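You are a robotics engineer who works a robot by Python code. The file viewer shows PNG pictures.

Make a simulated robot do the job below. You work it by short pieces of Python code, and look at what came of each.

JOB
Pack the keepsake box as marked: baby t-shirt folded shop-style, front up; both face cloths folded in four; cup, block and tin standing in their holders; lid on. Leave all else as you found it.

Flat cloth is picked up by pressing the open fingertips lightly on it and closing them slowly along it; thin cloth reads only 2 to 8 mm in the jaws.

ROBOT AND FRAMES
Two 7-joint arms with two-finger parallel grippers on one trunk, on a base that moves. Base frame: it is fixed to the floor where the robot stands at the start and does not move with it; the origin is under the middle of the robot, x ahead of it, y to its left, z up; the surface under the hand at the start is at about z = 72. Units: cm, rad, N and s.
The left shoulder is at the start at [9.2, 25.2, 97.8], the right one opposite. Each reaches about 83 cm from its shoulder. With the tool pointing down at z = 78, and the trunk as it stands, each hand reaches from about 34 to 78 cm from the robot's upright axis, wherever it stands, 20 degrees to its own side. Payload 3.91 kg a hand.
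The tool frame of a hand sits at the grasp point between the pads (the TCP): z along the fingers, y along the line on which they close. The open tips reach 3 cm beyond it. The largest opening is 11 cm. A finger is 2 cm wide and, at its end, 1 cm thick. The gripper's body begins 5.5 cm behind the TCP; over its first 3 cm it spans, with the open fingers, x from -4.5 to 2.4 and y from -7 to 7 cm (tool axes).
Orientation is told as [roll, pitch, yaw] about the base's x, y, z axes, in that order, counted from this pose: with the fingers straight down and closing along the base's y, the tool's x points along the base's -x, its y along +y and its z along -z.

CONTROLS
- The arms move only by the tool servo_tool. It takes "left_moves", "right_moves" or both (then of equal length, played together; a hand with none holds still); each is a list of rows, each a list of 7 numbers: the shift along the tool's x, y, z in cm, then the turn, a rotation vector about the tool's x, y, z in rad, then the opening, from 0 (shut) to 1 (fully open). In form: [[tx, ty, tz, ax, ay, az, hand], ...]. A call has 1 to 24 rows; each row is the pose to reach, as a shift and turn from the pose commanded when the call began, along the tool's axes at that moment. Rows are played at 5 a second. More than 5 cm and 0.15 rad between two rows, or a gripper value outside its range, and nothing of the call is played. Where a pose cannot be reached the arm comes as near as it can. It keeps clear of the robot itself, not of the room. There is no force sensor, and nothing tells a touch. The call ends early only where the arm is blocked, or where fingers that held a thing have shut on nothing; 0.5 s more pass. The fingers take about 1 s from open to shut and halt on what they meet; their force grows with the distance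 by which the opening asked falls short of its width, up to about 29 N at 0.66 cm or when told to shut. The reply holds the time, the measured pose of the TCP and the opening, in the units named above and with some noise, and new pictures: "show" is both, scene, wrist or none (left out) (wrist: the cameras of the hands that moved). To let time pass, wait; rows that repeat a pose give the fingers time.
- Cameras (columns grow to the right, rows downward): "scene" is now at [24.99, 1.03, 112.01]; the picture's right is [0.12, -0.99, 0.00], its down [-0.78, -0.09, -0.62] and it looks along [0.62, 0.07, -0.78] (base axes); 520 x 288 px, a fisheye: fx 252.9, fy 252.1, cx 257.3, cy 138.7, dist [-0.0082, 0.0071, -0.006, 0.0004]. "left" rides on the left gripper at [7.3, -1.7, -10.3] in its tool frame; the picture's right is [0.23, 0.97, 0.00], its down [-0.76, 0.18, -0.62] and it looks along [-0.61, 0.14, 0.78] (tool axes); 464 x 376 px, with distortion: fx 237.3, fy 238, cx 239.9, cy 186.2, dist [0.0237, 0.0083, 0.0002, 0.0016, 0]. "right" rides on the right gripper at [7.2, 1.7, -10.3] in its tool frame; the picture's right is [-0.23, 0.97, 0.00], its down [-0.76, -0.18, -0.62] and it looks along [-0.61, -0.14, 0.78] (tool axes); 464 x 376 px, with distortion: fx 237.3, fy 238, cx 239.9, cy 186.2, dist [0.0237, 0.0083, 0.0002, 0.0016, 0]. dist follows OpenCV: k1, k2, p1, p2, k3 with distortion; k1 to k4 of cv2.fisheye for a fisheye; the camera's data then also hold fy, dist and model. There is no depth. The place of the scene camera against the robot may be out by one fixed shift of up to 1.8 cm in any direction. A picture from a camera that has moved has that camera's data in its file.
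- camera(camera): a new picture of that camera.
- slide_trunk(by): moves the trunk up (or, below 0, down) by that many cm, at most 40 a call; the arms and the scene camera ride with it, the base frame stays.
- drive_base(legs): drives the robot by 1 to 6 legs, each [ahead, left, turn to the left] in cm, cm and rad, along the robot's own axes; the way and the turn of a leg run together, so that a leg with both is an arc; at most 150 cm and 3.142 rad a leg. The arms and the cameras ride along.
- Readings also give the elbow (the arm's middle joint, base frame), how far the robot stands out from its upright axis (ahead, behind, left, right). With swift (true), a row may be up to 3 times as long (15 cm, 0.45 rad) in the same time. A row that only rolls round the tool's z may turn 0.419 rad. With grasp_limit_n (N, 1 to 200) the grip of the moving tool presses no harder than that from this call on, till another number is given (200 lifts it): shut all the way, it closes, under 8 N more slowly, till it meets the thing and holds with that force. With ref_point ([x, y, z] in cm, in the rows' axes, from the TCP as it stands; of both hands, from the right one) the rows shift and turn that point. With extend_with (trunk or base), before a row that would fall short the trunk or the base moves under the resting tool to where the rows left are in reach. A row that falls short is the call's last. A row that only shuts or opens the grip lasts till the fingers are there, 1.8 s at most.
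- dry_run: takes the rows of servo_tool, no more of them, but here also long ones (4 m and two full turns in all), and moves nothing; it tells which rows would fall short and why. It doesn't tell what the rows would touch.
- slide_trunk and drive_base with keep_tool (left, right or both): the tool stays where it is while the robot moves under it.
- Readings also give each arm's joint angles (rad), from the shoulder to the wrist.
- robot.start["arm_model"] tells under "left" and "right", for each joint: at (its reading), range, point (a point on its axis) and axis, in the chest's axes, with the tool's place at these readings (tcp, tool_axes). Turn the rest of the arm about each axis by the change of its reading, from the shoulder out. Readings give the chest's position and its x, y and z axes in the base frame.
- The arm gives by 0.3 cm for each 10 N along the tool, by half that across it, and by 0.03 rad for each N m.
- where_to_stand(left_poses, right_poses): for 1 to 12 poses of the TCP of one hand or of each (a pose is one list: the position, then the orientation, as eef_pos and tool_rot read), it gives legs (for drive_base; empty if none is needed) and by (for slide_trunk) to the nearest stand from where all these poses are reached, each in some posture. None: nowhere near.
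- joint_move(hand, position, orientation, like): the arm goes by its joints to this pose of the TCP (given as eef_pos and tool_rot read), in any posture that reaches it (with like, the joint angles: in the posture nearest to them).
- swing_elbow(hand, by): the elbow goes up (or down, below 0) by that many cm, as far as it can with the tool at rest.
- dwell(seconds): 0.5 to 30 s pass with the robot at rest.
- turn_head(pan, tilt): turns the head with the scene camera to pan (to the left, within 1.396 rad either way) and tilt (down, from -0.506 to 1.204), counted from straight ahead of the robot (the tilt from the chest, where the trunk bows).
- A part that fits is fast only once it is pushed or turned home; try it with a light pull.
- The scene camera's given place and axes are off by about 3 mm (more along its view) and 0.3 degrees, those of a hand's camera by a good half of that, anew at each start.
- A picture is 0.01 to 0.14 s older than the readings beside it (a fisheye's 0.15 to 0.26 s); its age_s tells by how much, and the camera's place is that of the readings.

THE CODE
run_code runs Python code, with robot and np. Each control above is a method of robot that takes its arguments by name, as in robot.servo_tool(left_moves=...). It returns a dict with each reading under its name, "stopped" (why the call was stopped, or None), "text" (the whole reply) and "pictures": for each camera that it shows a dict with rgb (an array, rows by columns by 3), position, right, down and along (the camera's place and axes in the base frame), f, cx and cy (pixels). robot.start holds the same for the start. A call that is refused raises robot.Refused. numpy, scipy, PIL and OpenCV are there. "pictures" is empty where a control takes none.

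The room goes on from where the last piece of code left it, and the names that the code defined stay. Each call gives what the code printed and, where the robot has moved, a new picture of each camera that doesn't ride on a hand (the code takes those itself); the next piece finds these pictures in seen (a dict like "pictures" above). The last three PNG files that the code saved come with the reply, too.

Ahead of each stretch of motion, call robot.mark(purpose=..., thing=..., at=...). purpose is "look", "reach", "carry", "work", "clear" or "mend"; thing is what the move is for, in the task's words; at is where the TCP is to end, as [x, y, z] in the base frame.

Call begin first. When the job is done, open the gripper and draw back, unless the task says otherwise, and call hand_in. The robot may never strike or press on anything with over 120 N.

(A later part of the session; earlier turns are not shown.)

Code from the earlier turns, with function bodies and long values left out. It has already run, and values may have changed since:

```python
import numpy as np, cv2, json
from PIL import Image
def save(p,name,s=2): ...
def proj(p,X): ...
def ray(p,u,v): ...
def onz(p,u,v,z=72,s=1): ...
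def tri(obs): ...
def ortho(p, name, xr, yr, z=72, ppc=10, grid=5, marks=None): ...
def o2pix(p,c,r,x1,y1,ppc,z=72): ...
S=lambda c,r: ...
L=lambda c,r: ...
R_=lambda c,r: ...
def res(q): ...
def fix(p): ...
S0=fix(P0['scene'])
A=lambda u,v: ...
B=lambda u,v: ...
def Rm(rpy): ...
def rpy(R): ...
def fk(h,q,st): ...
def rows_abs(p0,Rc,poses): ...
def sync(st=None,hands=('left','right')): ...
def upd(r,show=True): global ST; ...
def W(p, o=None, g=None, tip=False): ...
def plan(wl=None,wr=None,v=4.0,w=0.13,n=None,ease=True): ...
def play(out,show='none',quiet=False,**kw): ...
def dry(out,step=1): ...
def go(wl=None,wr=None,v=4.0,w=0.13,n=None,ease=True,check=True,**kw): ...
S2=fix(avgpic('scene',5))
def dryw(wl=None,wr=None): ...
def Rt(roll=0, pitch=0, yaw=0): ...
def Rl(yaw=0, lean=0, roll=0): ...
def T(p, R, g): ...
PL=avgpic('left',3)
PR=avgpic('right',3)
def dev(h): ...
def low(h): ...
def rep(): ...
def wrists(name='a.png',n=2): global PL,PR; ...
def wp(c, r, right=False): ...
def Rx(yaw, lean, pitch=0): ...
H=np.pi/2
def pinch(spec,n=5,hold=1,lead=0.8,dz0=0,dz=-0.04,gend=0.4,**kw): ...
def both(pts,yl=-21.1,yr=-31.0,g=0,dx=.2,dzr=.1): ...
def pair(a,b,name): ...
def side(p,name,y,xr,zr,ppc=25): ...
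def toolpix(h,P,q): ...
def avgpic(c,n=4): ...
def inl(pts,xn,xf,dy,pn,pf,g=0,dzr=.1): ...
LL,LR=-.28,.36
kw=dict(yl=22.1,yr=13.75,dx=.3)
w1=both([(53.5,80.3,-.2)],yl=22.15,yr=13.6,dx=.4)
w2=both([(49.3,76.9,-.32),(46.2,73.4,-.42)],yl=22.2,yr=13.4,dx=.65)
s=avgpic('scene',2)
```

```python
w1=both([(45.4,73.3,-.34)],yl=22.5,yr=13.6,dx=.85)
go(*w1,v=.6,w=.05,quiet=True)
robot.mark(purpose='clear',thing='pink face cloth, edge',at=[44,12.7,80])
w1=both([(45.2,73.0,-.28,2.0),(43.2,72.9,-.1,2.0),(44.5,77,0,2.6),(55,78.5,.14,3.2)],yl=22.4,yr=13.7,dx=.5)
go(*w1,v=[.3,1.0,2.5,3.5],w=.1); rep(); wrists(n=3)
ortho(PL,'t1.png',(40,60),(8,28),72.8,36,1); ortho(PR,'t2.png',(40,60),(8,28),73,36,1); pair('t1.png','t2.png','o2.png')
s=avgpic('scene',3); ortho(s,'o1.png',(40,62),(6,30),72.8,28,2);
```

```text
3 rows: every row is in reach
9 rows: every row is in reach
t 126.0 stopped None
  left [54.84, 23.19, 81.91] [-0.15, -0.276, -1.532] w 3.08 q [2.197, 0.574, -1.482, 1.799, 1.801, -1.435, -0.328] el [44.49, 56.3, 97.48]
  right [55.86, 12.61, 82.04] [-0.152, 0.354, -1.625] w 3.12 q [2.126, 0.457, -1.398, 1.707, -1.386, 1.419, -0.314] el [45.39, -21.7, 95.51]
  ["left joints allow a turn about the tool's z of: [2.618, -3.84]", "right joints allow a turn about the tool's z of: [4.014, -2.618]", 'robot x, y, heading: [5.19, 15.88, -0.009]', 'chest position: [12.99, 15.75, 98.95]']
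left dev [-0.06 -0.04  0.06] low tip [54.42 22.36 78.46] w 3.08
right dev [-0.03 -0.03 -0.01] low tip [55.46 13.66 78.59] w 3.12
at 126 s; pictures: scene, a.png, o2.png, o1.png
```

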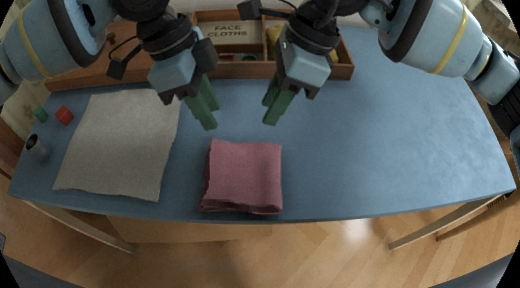

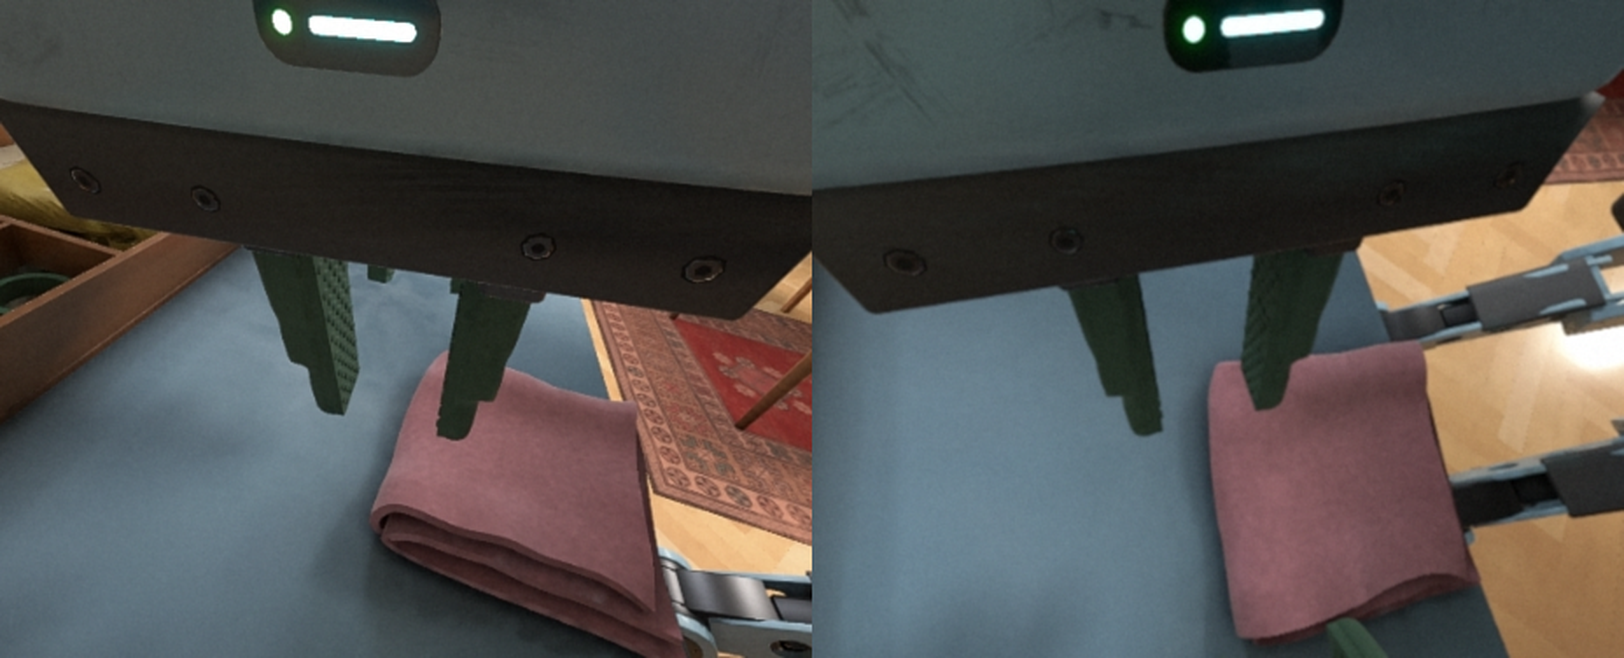

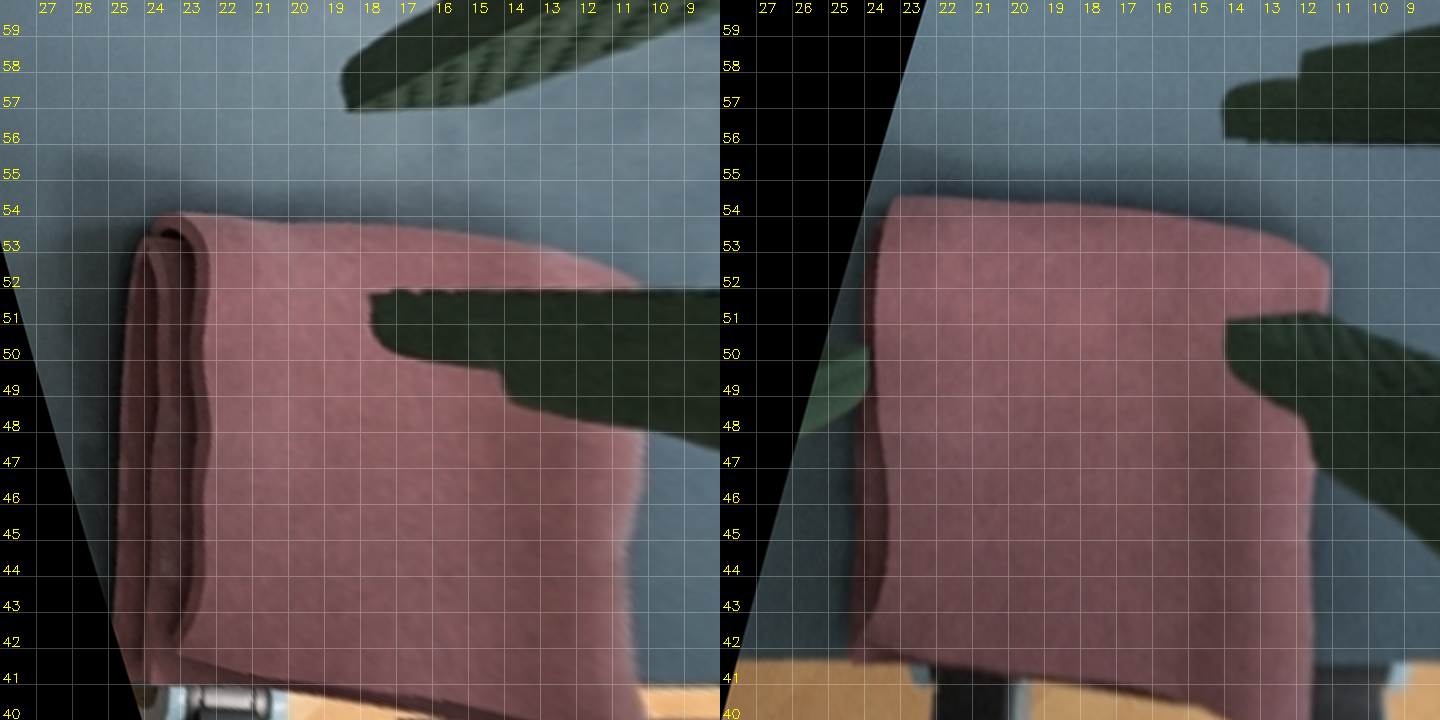

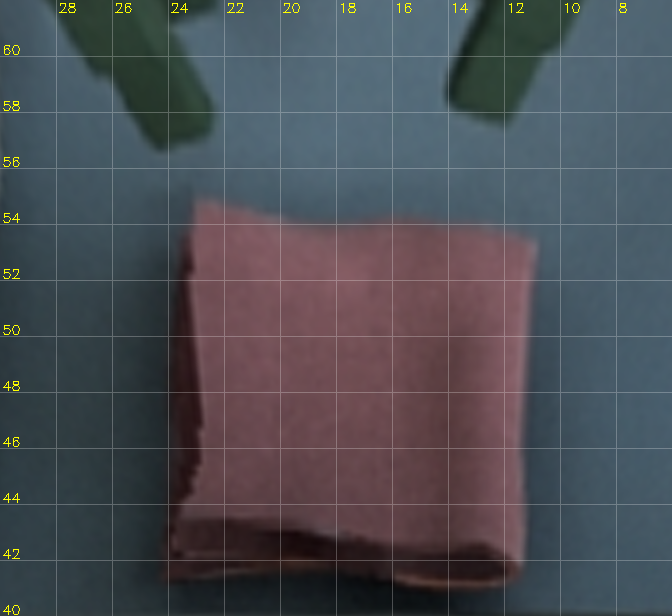

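```python
RL_=Rx(-H,LL,.15); RR_=Rx(-H,LR,.15)
robot.mark(purpose='reach',thing='pink face cloth, at its fold',at=[52.8,12.4,75.4])
go([T([52.85,21.7,75],RL_,3.1),T([52.85,21.7,71.9],RL_,3.1)],[T([52.3,13.4,75.1],RR_,3.1),T([52.3,13.4,72.05],RR_,3.1)],v=[2.2,1.0],quiet=True)
rep(); wrists()
```

```text
7 rows: every row is in reach
left dev [-0.06 -0.04  0.29] low tip [52.79 21.66 72.19] w 3.12
right dev [-0.07  0.01  0.23] low tip [52.23 13.41 72.27] w 3.16
at 128 s; pictures: scene, a.png
```

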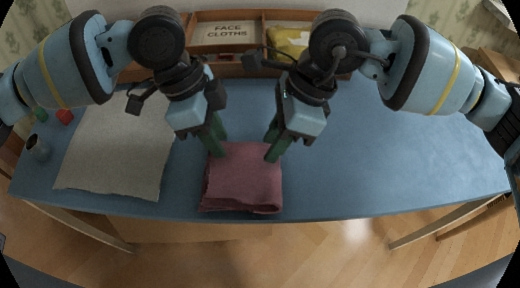

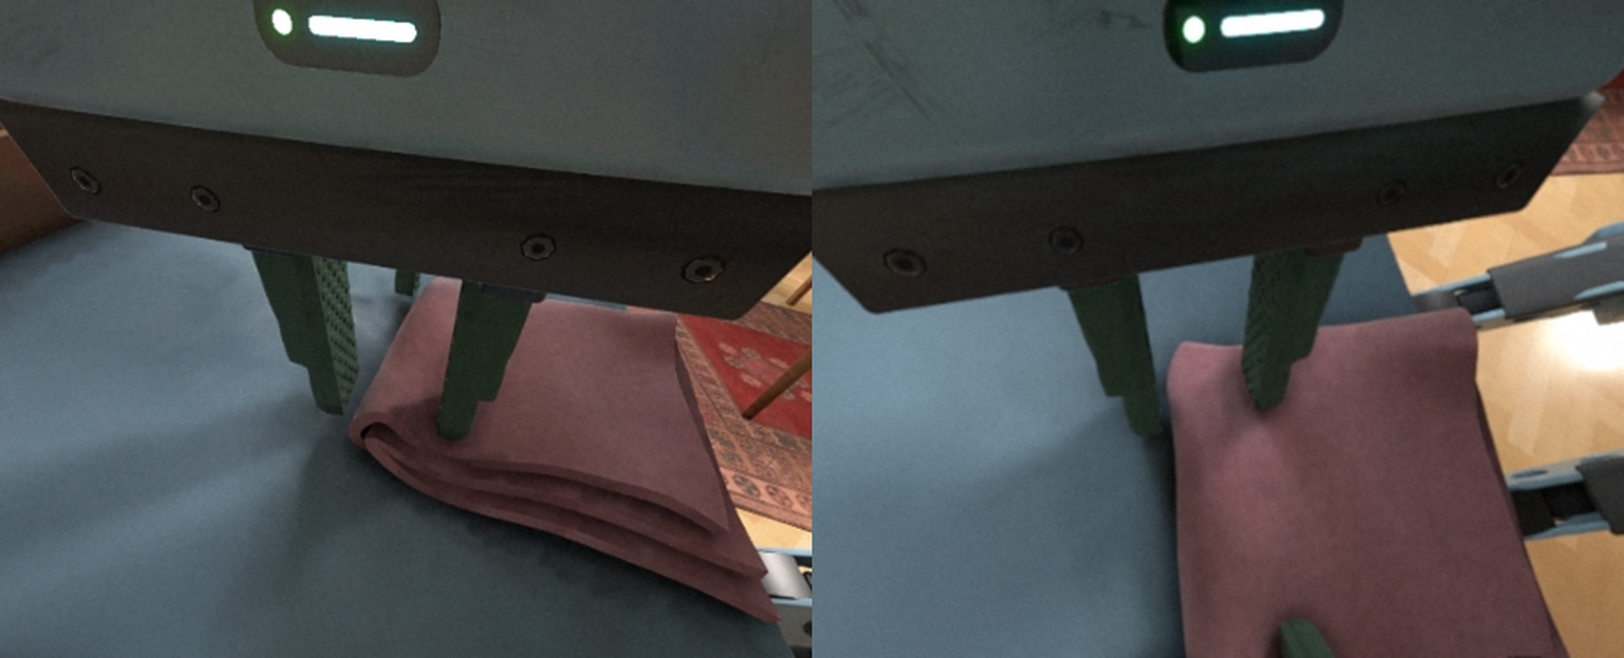

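```python
robot.mark(purpose='work',thing='pink face cloth, pinch the fold',at=[52,12.4,75.6])
pinch({'left':-0.7,'right':-0.7},n=6,dz=0.15,gend=0.9); rep(); wrists()
```

```text
left dev [-0.08 -0.14  0.55] low tip [51.99 21.54 72.78] w 0.7
right dev [-0.02  0.05  0.29] low tip [51.51 13.46 72.66] w 0.86
at 130 s; pictures: scene, a.png
```

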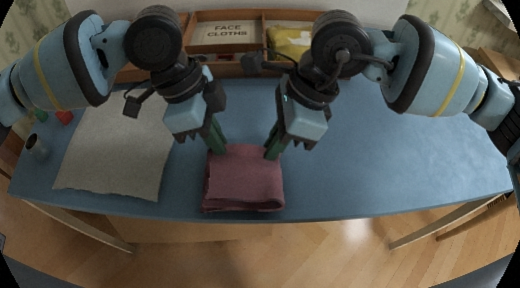

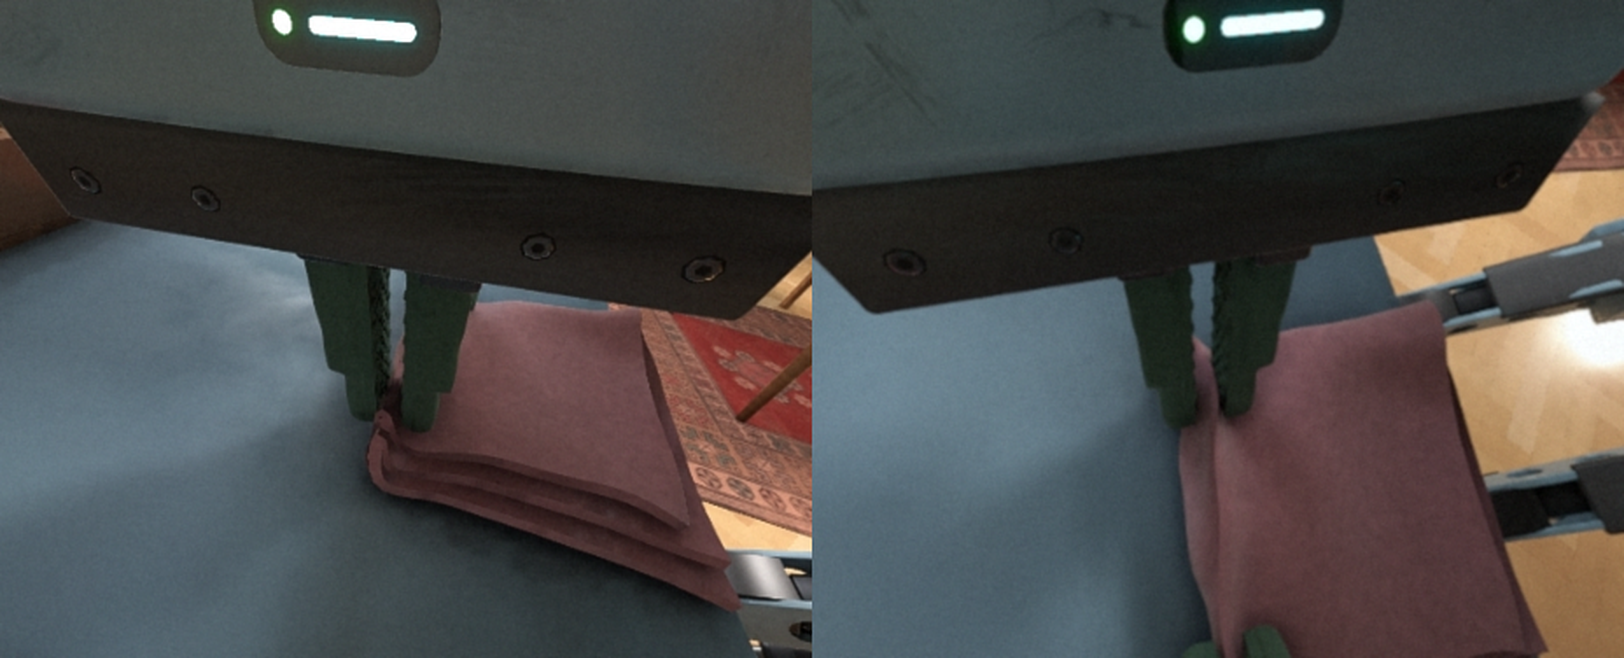

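```python
robot.mark(purpose='carry',thing='pink face cloth',at=[82,18,77])
w1=both([(51.7,74.8,.13)],yl=21.6,yr=13.45,dx=-.2); w2=both([(52,82,.0),(60,90.5,-.25)],yl=21.65,yr=13.45,dx=.1)
go(w1[0]+w2[0],w1[1]+w2[1],v=[1.3,2.4,2.8]); 
r=upd(robot.drive_base(legs=[[14.1,7.2,0.009]])); sync(); rep(); wrists()
s=avgpic('scene',3); save(s,'b.png',3); side(PL,'o1.png',low('left')[1]+2,(62,84),(74,96),30)
```

```text
10 rows: every row is in reach
t 132.8 stopped None
  left [59.18, 22.53, 93.67] [0.255, -0.277, -1.646] w 0.62 q [2.416, 0.56, -1.407, 1.813, 1.655, -1.445, -0.316] el [43.98, 55.9, 104.02]
  right [59.43, 12.45, 93.9] [0.262, 0.349, -1.478] w 0.82 q [2.346, 0.468, -1.326, 1.758, -1.531, 1.431, -0.304] el [45.02, -22.09, 102.41]
  ["left joints allow a turn about the tool's z of: [2.618, -3.316]", "right joints allow a turn about the tool's z of: [3.316, -2.618]", 'robot x, y, heading: [5.2, 15.88, -0.009]', 'chest position: [12.99, 15.76, 98.88]']
t 134.8 stopped None
  left [73.51, 30.27, 93.66] [0.255, -0.276, -1.634] w 0.62 q [2.416, 0.559, -1.407, 1.813, 1.655, -1.445, -0.316] el [58.0, 63.48, 104.0]
  right [73.88, 20.22, 93.82] [0.267, 0.349, -1.466] w 0.82 q [2.344, 0.469, -1.328, 1.765, -1.536, 1.428, -0.3] el [59.88, -14.5, 102.41]
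  ['robot x, y, heading: [19.68, 22.82, 0.002]', 'chest position: [27.44, 22.99, 98.89]']
left dev [0. 0. 0.] low tip [74.22 29.43 90.35] w 0.62
right dev [0. 0. 0.] low tip [74.56 21.29 90.48] w 0.82
at 136 s; pictures: scene, a.png, b.png, o1.png
```

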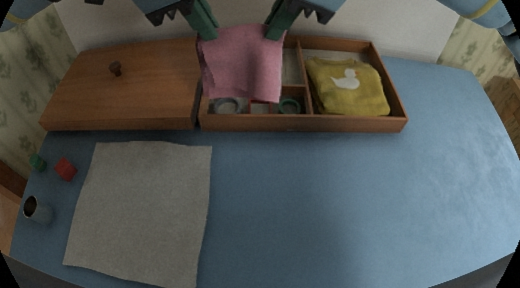

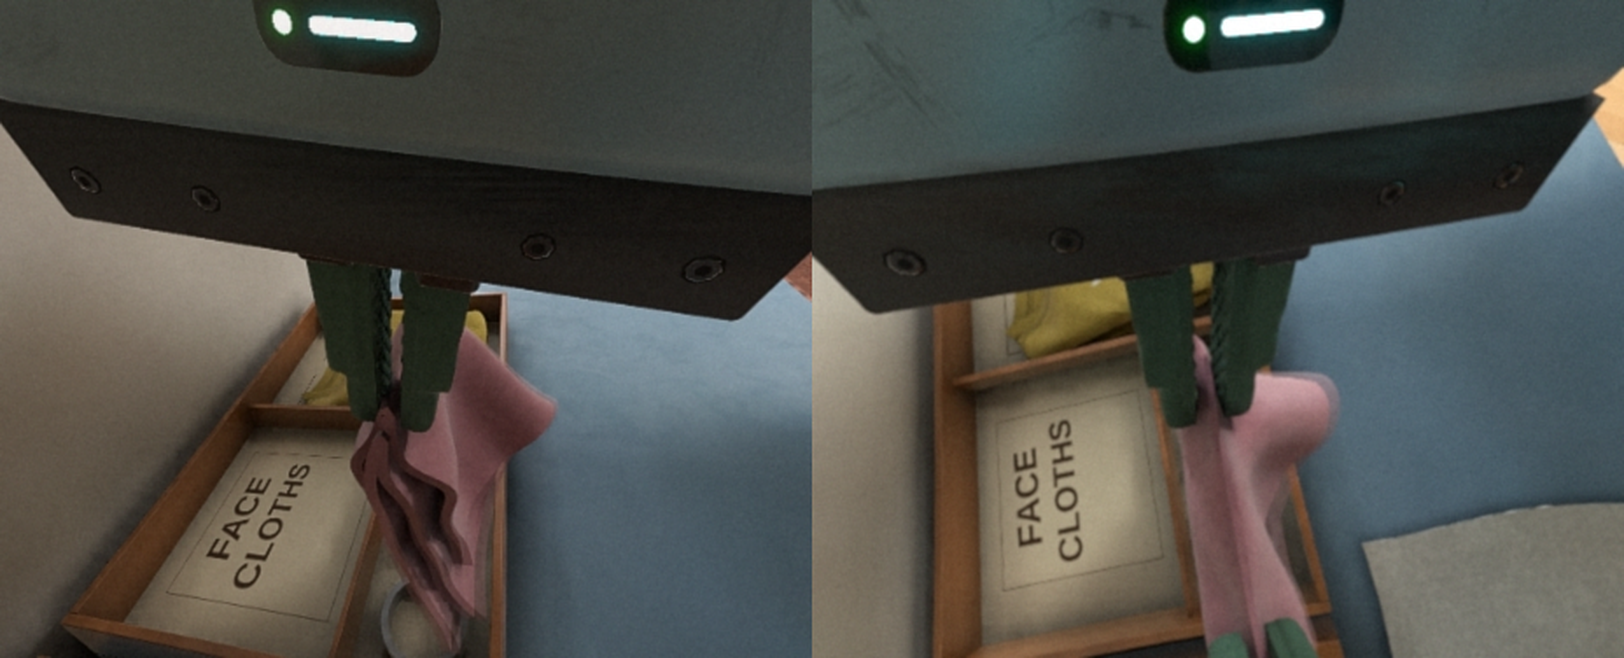

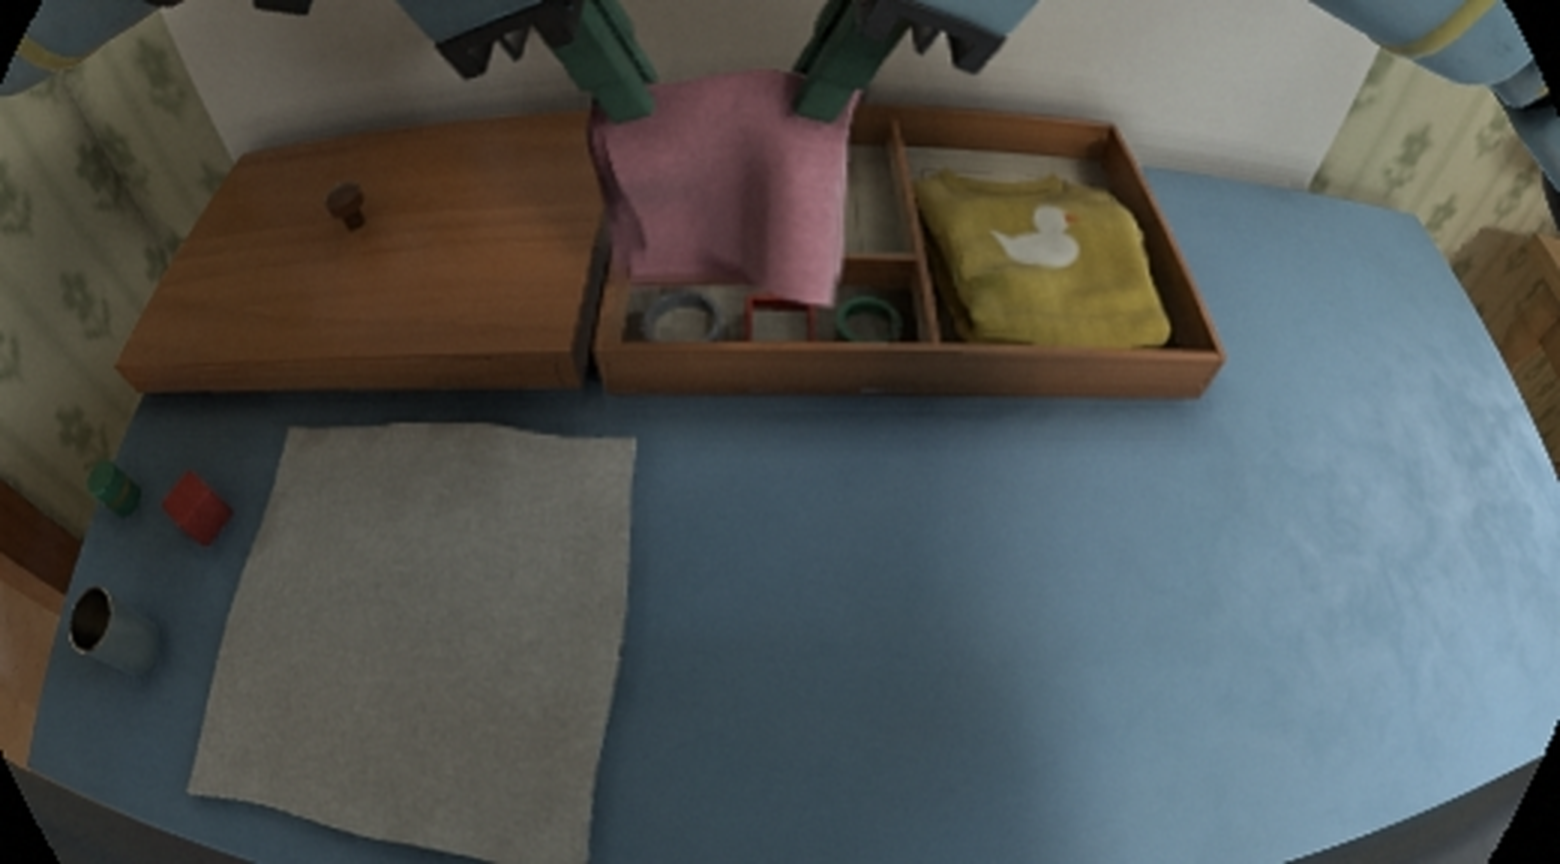

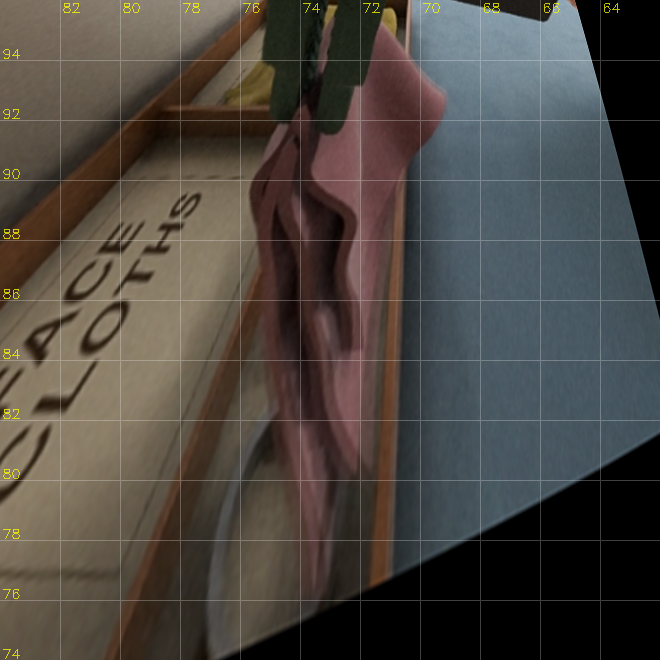

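```python
print('flaring corner',tri([(s,830,303,3),(PL,*wp(555,408),1),(PR,*wp(1335,400,True),1)]))
kw=dict(yl=27.1,yr=18.95,dx=.15)
dryw(*both([(82,90,-.5),(91.5,87.5,-.68),(92,84,-.68),(88,79,-.68),(83.6,74.6,-.55)],**kw))
go(*both([(82,90,-.5),(91,87.8,-.68)],**kw),v=2.6,w=.1); rep(); wrists()
s=avgpic('scene',3); save(s,'b.png',3); side(PL,'o1.png',29.3,(78,100),(70,92),30)
```

```text
flaring corner (array([68.47, 21.03, 83.06]), [1.05, 0.52, 0.91])
every row is in reach
8 rows: every row is in reach
t 140.5 stopped None
  left [88.99, 27.94, 90.66] [0.7, -0.215, -1.752] w 0.59 q [2.316, 0.405, -1.506, 1.482, 1.19, -1.114, -0.51] el [60.5, 58.7, 101.19]
  right [89.34, 17.91, 90.86] [0.712, 0.276, -1.337] w 0.82 q [2.241, 0.44, -1.4, 1.485, -1.951, 1.098, -0.59] el [60.59, -13.49, 99.09]
  ["left joints allow a turn about the tool's z of: [2.443, -4.363]", "right joints allow a turn about the tool's z of: [4.189, -2.443]", 'robot x, y, heading: [19.71, 22.83, 0.002]', 'chest position: [27.45, 23.0, 98.98]']
left dev [-0.05  0.01  0.06] low tip [90.8  27.11 87.58] w 0.59
right dev [-0.04  0.02  0.06] low tip [91.1  18.97 87.7 ] w 0.82
at 142 s; pictures: scene, a.png, b.png, o1.png
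```

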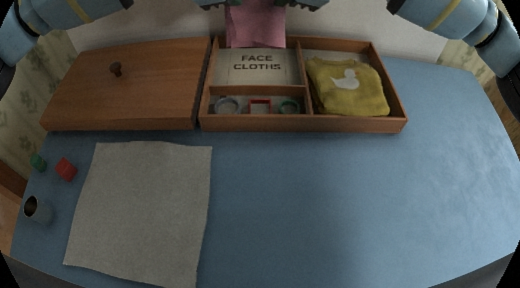

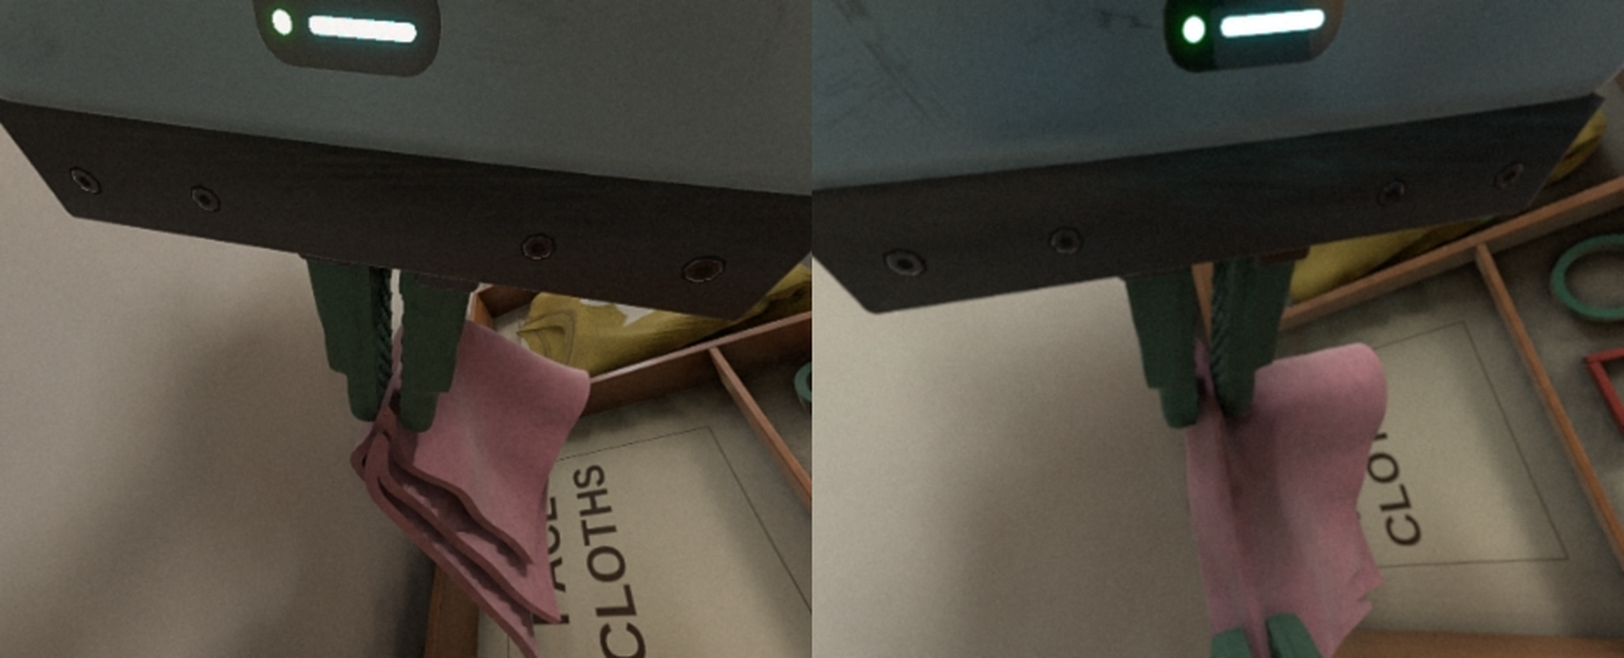

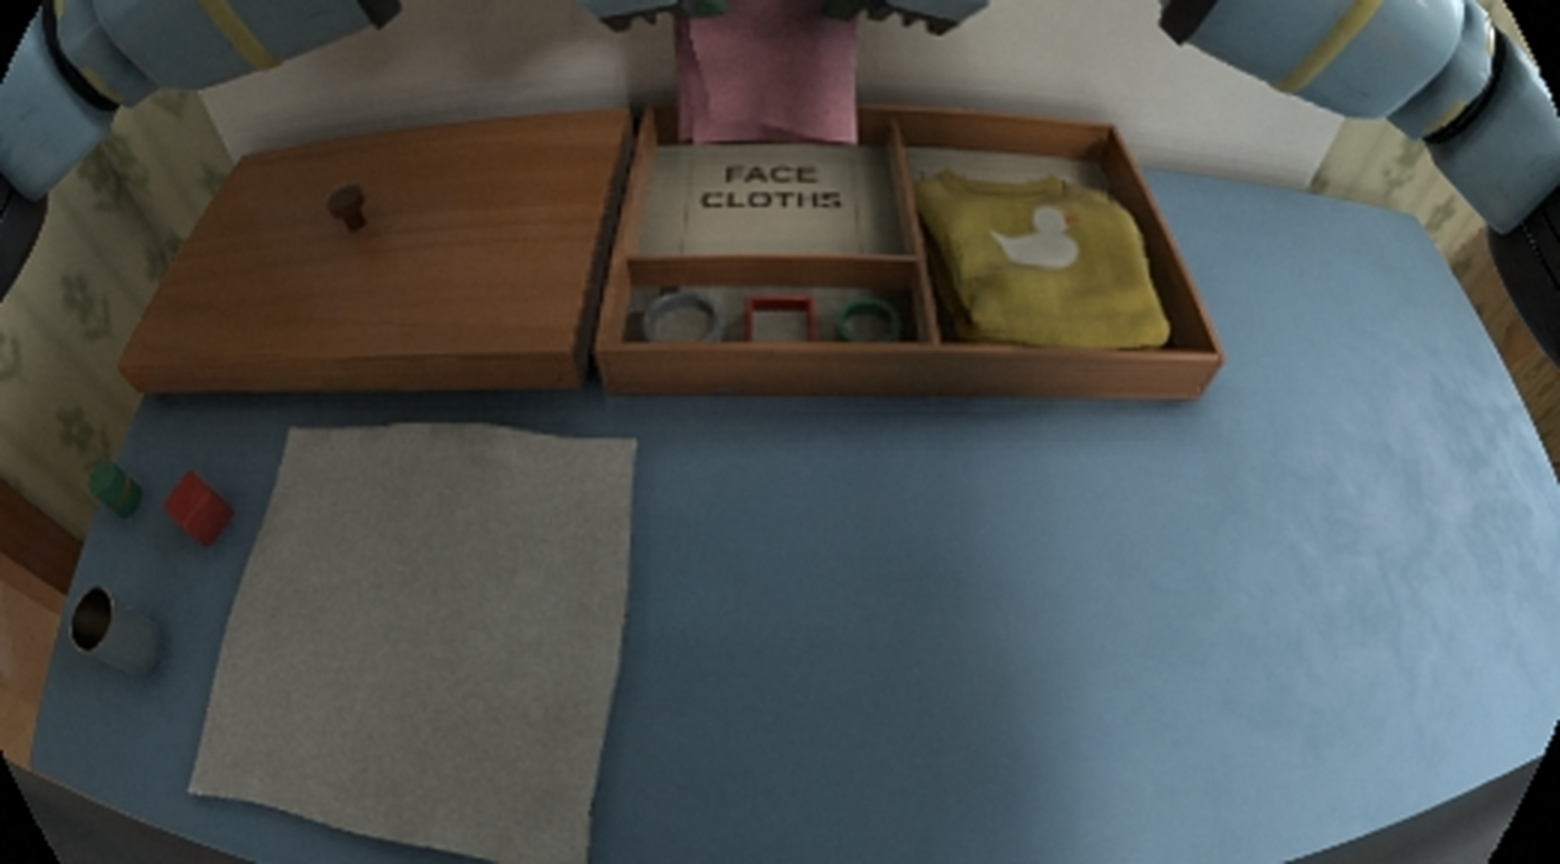

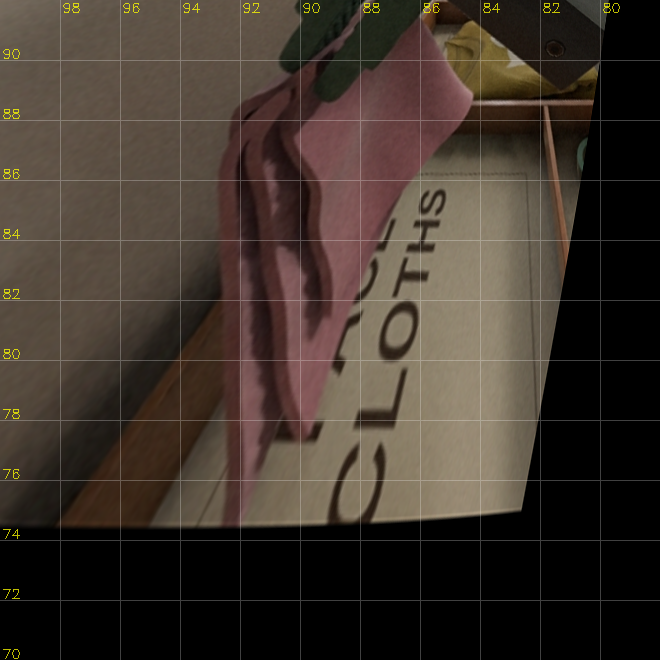

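```python
print('near half right corner',tri([(s,853,142,3),(PL,*wp(587,376),1),(PR,*wp(1372,348,True),1)]))
print('near half outer left corner',tri([(s,695,140,3),(PL,*wp(530,568),1),(PR,*wp(1381,584,True),1)]))
print('near half inner left corner',tri([(s,680,137,3),(PL,*wp(558,620),1),(PR,*wp(1370,603,True),1)]))
ortho(PR,'t1.png',(70,100),(10,36),72.65,26,2); ortho(s,'t2.png',(70,100),(10,36),72.65,26,2); pair('t1.png','t2.png','o2.png')
Image.fromarray(s['rgb']).crop((200,0,320,70)).resize((1200,700),Image.LANCZOS).save('c.png')
```

```text
near half right corner (array([86.47, 17.66, 79.53]), [0.51, 0.57, 0.08])
near half outer left corner (array([90.  , 28.19, 78.3 ]), [0.51, 0.58, 0.18])
near half inner left corner (array([90.33, 29.38, 77.77]), [0.15, 0.6, 0.6])
at 142 s; pictures: o2.png, c.png
```

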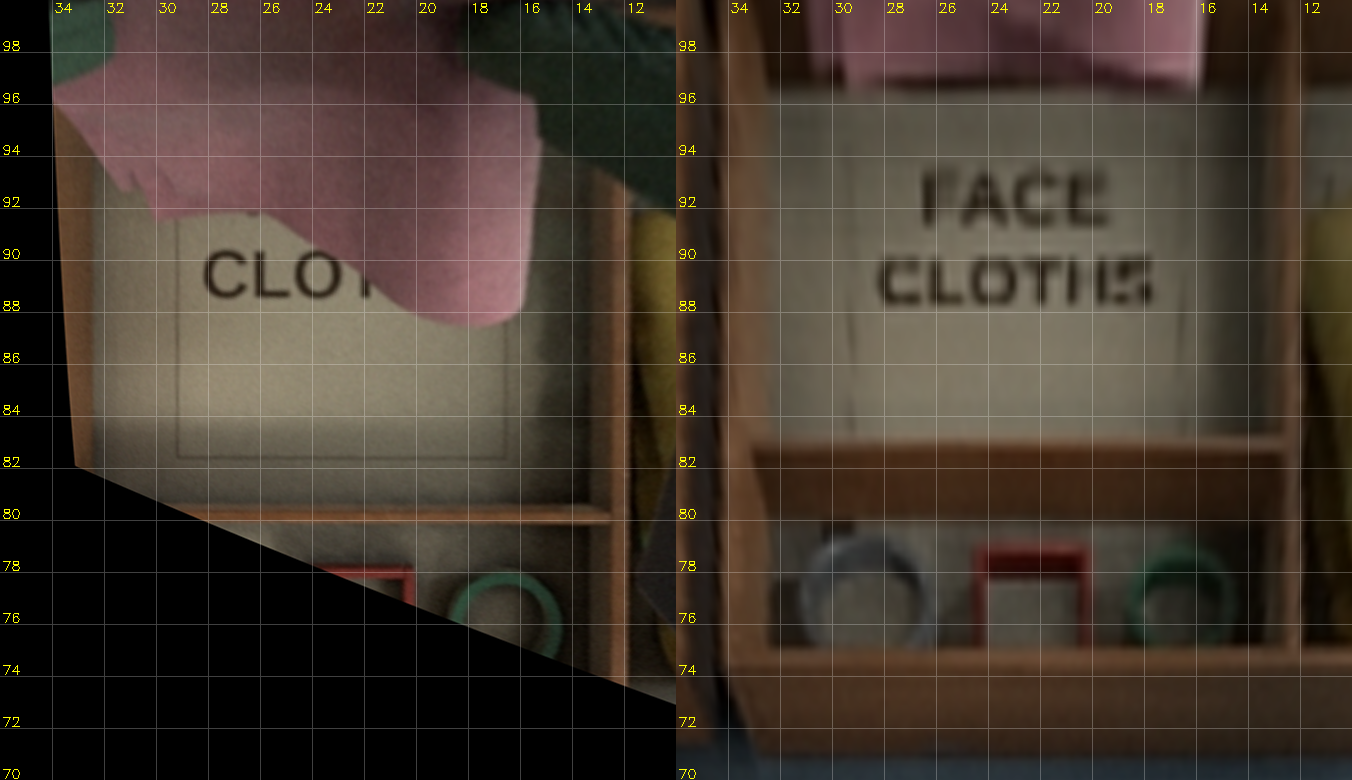

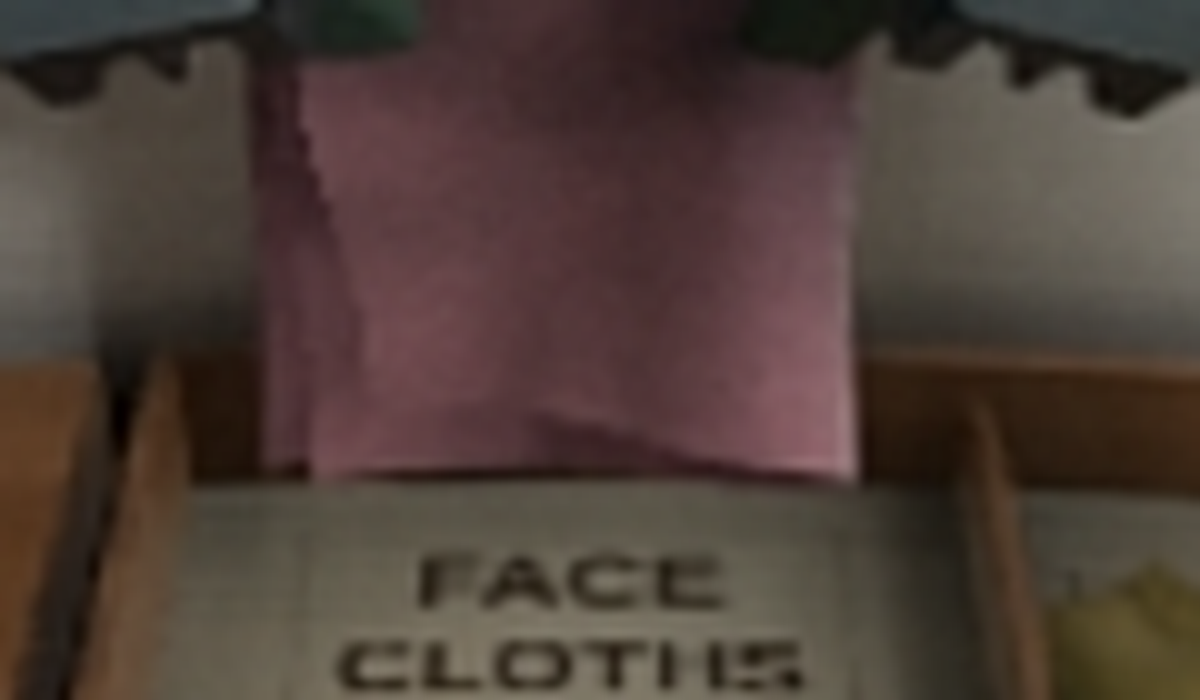

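```python
def vline(obs):
    A=[];b=[]
    for p,u,v in obs:
        d=ray(p,(u+.5)/3-.5,(v+.5)/3-.5)[:2]; n=np.array([-d[1],d[0]])/np.linalg.norm(d); A.append(n); b.append(n@p['position'][:2])
    x=np.linalg.lstsq(np.array(A),np.array(b),rcond=None)[0]; return x.round(1),(np.array(A)@x-b).round(2)
print('panel edge',vline([(S0,1186,10),(S0,1149,148),(S2,840,10),(S2,839,92),(s,1340,125),(s,1312,189)]))
print('skirting foot',onz(S2,1240,462,0,3),onz(S2,1240,440,8,3))
print('divider top', tri([(s,630,258,3),(S2,150,240,3)]), tri([(s,915,256,3),(PL,*wp(712,347),1),(PR,*wp(1480,245,True),1)]))
B1=[(84,88.5,-.4),(77.5,87,-.2),(78,85,-.15),(82,83.3,-.15),(87,79.6,-.22),(91,76.3,-.32),(93.2,74.3,-.38)]
dryw(*both(B1,**kw))
```

```text
panel edge (array([ 98.6, -32.4]), array([-0.27,  0.25, -0.17,  0.19, -0.29,  0.3 ]))
skirting foot [ 9.94065845e+01 -1.16151792e+02  1.42108547e-14] [  99.4623657  -111.34762088    8.        ]
divider top (array([80.23, 32.16, 75.25]), [0.05, 0.05]) (array([80.18, 13.5 , 75.12]), [0.29, 0.48, 0.22])
every row is in reach
at 142 s; pictures: scene
```

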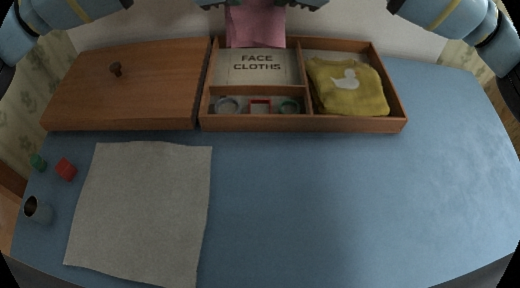

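```python
B1=[(84,88.3,-.42),(79,87,-.22),(79,85.4,-.18),(83,83.9,-.18),(87.5,80.8,-.25),(91,77.3,-.33),(93.1,74.5,-.38)]
robot.mark(purpose='carry',thing='pink face cloth',at=[92,18,77.6])
go(*both(B1,**kw),v=[2.6,2.2,1.2,1.6,1.8,1.8,1.4],w=.1); rep(); wrists()
s=avgpic('scene',3); save(s,'b.png',3)
ortho(PR,'t1.png',(76,100),(10,36),73.4,28,2); ortho(s,'t2.png',(76,100),(10,36),73.4,28,2); pair('t1.png','t2.png','o2.png')
```

```text
18 rows: every row is in reach
t 145.8 stopped None
  left [91.77, 27.97, 77.66] [0.393, -0.262, -1.675] w 0.55 q [2.143, 0.248, -1.531, 1.072, 1.419, -1.094, -0.785] el [61.9, 53.61, 95.31]
  right [92.14, 17.96, 77.87] [0.401, 0.331, -1.43] w 0.74 q [2.082, 0.279, -1.417, 1.073, -1.735, 1.096, -0.86] el [61.8, -8.39, 93.69]
  ["left joints allow a turn about the tool's z of: [2.094, -3.84]", "right joints allow a turn about the tool's z of: [3.84, -2.094]", 'robot x, y, heading: [19.71, 22.83, 0.002]', 'chest position: [27.47, 22.99, 98.84]']
left dev [-0.11  0.04  0.07] low tip [92.84 27.14 74.36] w 0.55
right dev [-0.07  0.07  0.08] low tip [93.17 19.01 74.54] w 0.74
at 146 s; pictures: scene, a.png, b.png, o2.png
```

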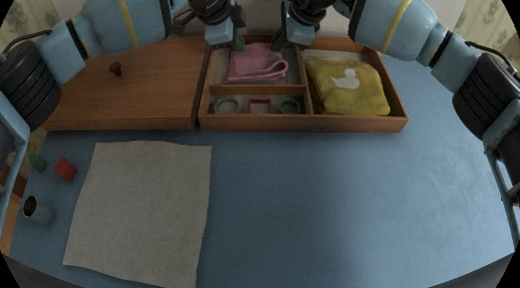

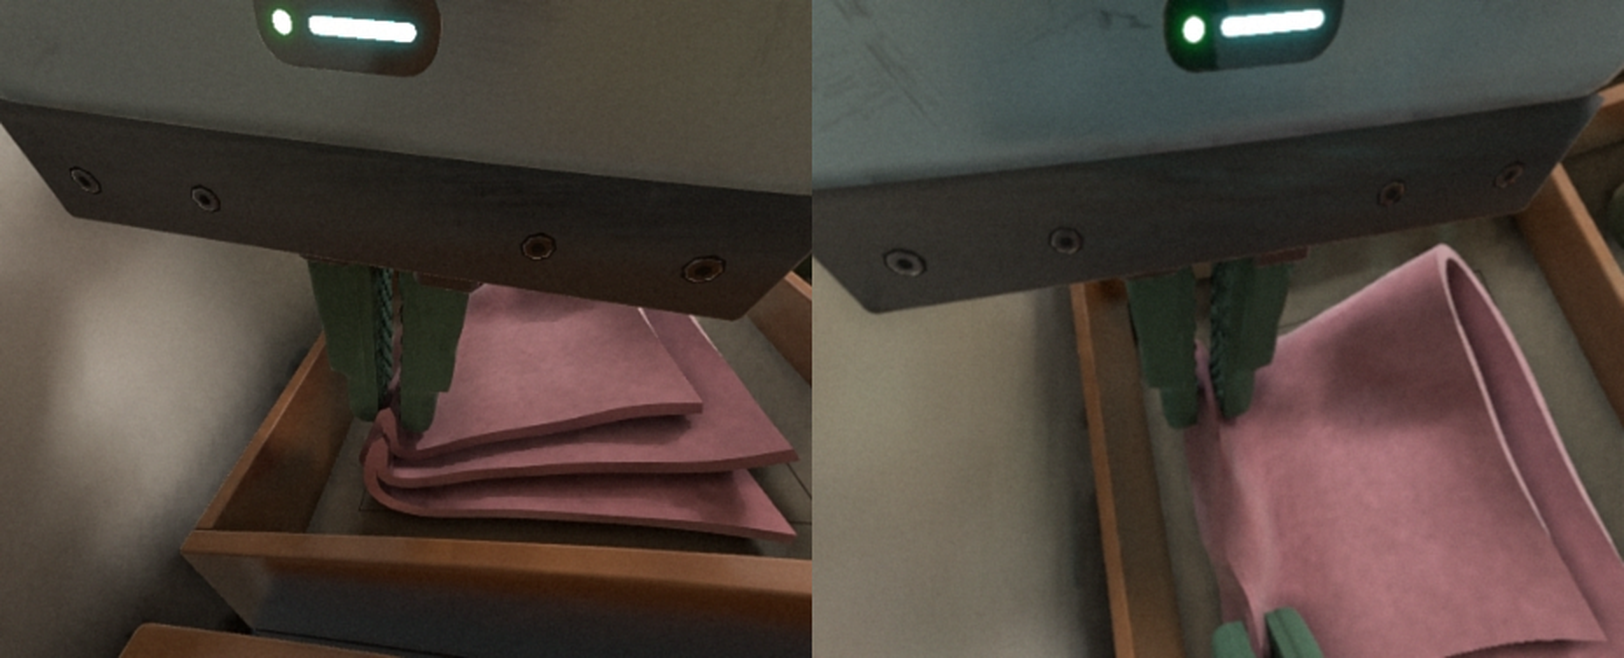

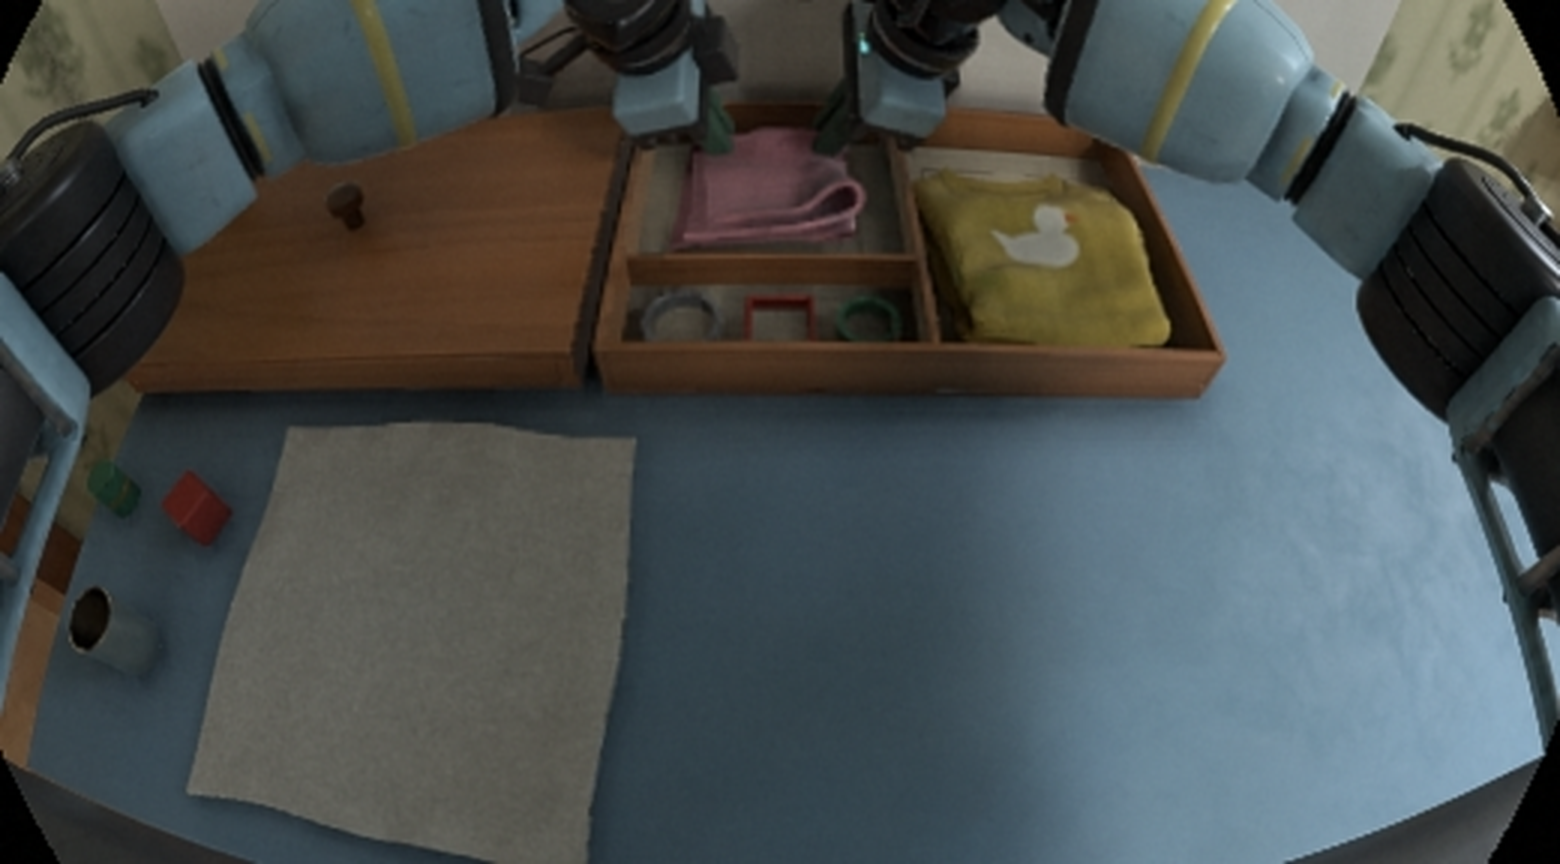

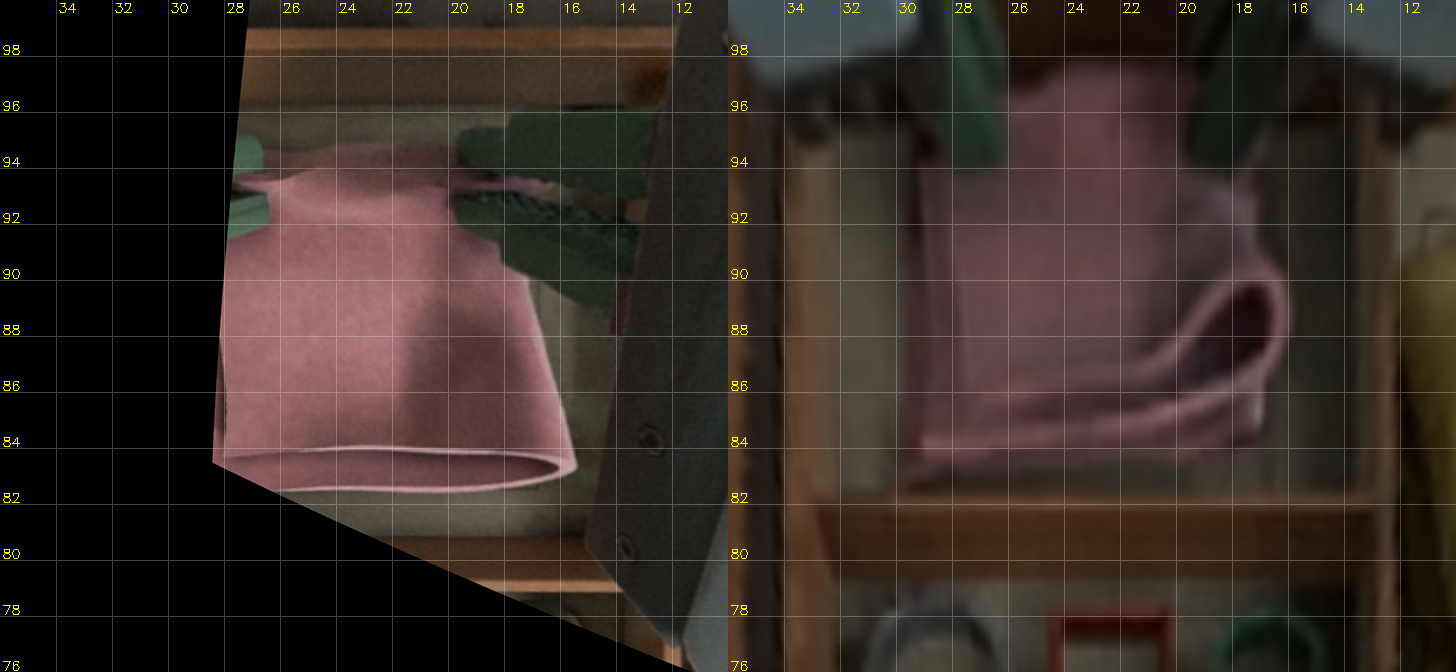

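```python
robot.mark(purpose='clear',thing='pink face cloth',at=[78,16,88])
wl,wr=both([(93.0,74.2,-.36,2.3),(92.9,76.2,-.36,2.5),(91,80,-.36,2.8)],**kw)
wl+=[T([80,31,85],Rx(-H,LL,-.25),3.6)]; wr+=[T([80,16,85],Rx(-H,LR,-.25),3.6)]
go(wl,wr,v=[.12,1,2.5,3.8]); rep(); wrists(n=3)
s=avgpic('scene',4); save(s,'b.png',3)
ortho(PR,'t1.png',(76,100),(10,36),73.6,28,2); ortho(s,'t2.png',(76,100),(10,36),73.6,28,2); pair('t1.png','t2.png','o2.png')
```

```text
10 rows: every row is in reach
t 148.4 stopped None
  left [79.28, 31.92, 88.71] [0.26, -0.275, -1.64] w 3.47 q [2.323, 0.546, -1.459, 1.651, 1.585, -1.365, -0.49] el [58.72, 63.09, 101.19]
  right [79.22, 14.94, 88.68] [0.271, 0.35, -1.475] w 3.47 q [2.239, 0.564, -1.358, 1.67, -1.585, 1.356, -0.503] el [58.89, -17.4, 99.0]
  ["left joints allow a turn about the tool's z of: [2.443, -3.491]", "right joints allow a turn about the tool's z of: [3.491, -2.443]", 'robot x, y, heading: [19.71, 22.83, 0.002]', 'chest position: [27.49, 22.99, 98.89]']
left dev [-0.01  0.09  0.03] low tip [79.99 31.08 85.05] w 3.47
right dev [-0.09 -0.   -0.  ] low tip [79.92 16.   85.01] w 3.47
at 148 s; pictures: scene, a.png, b.png, o2.png
```

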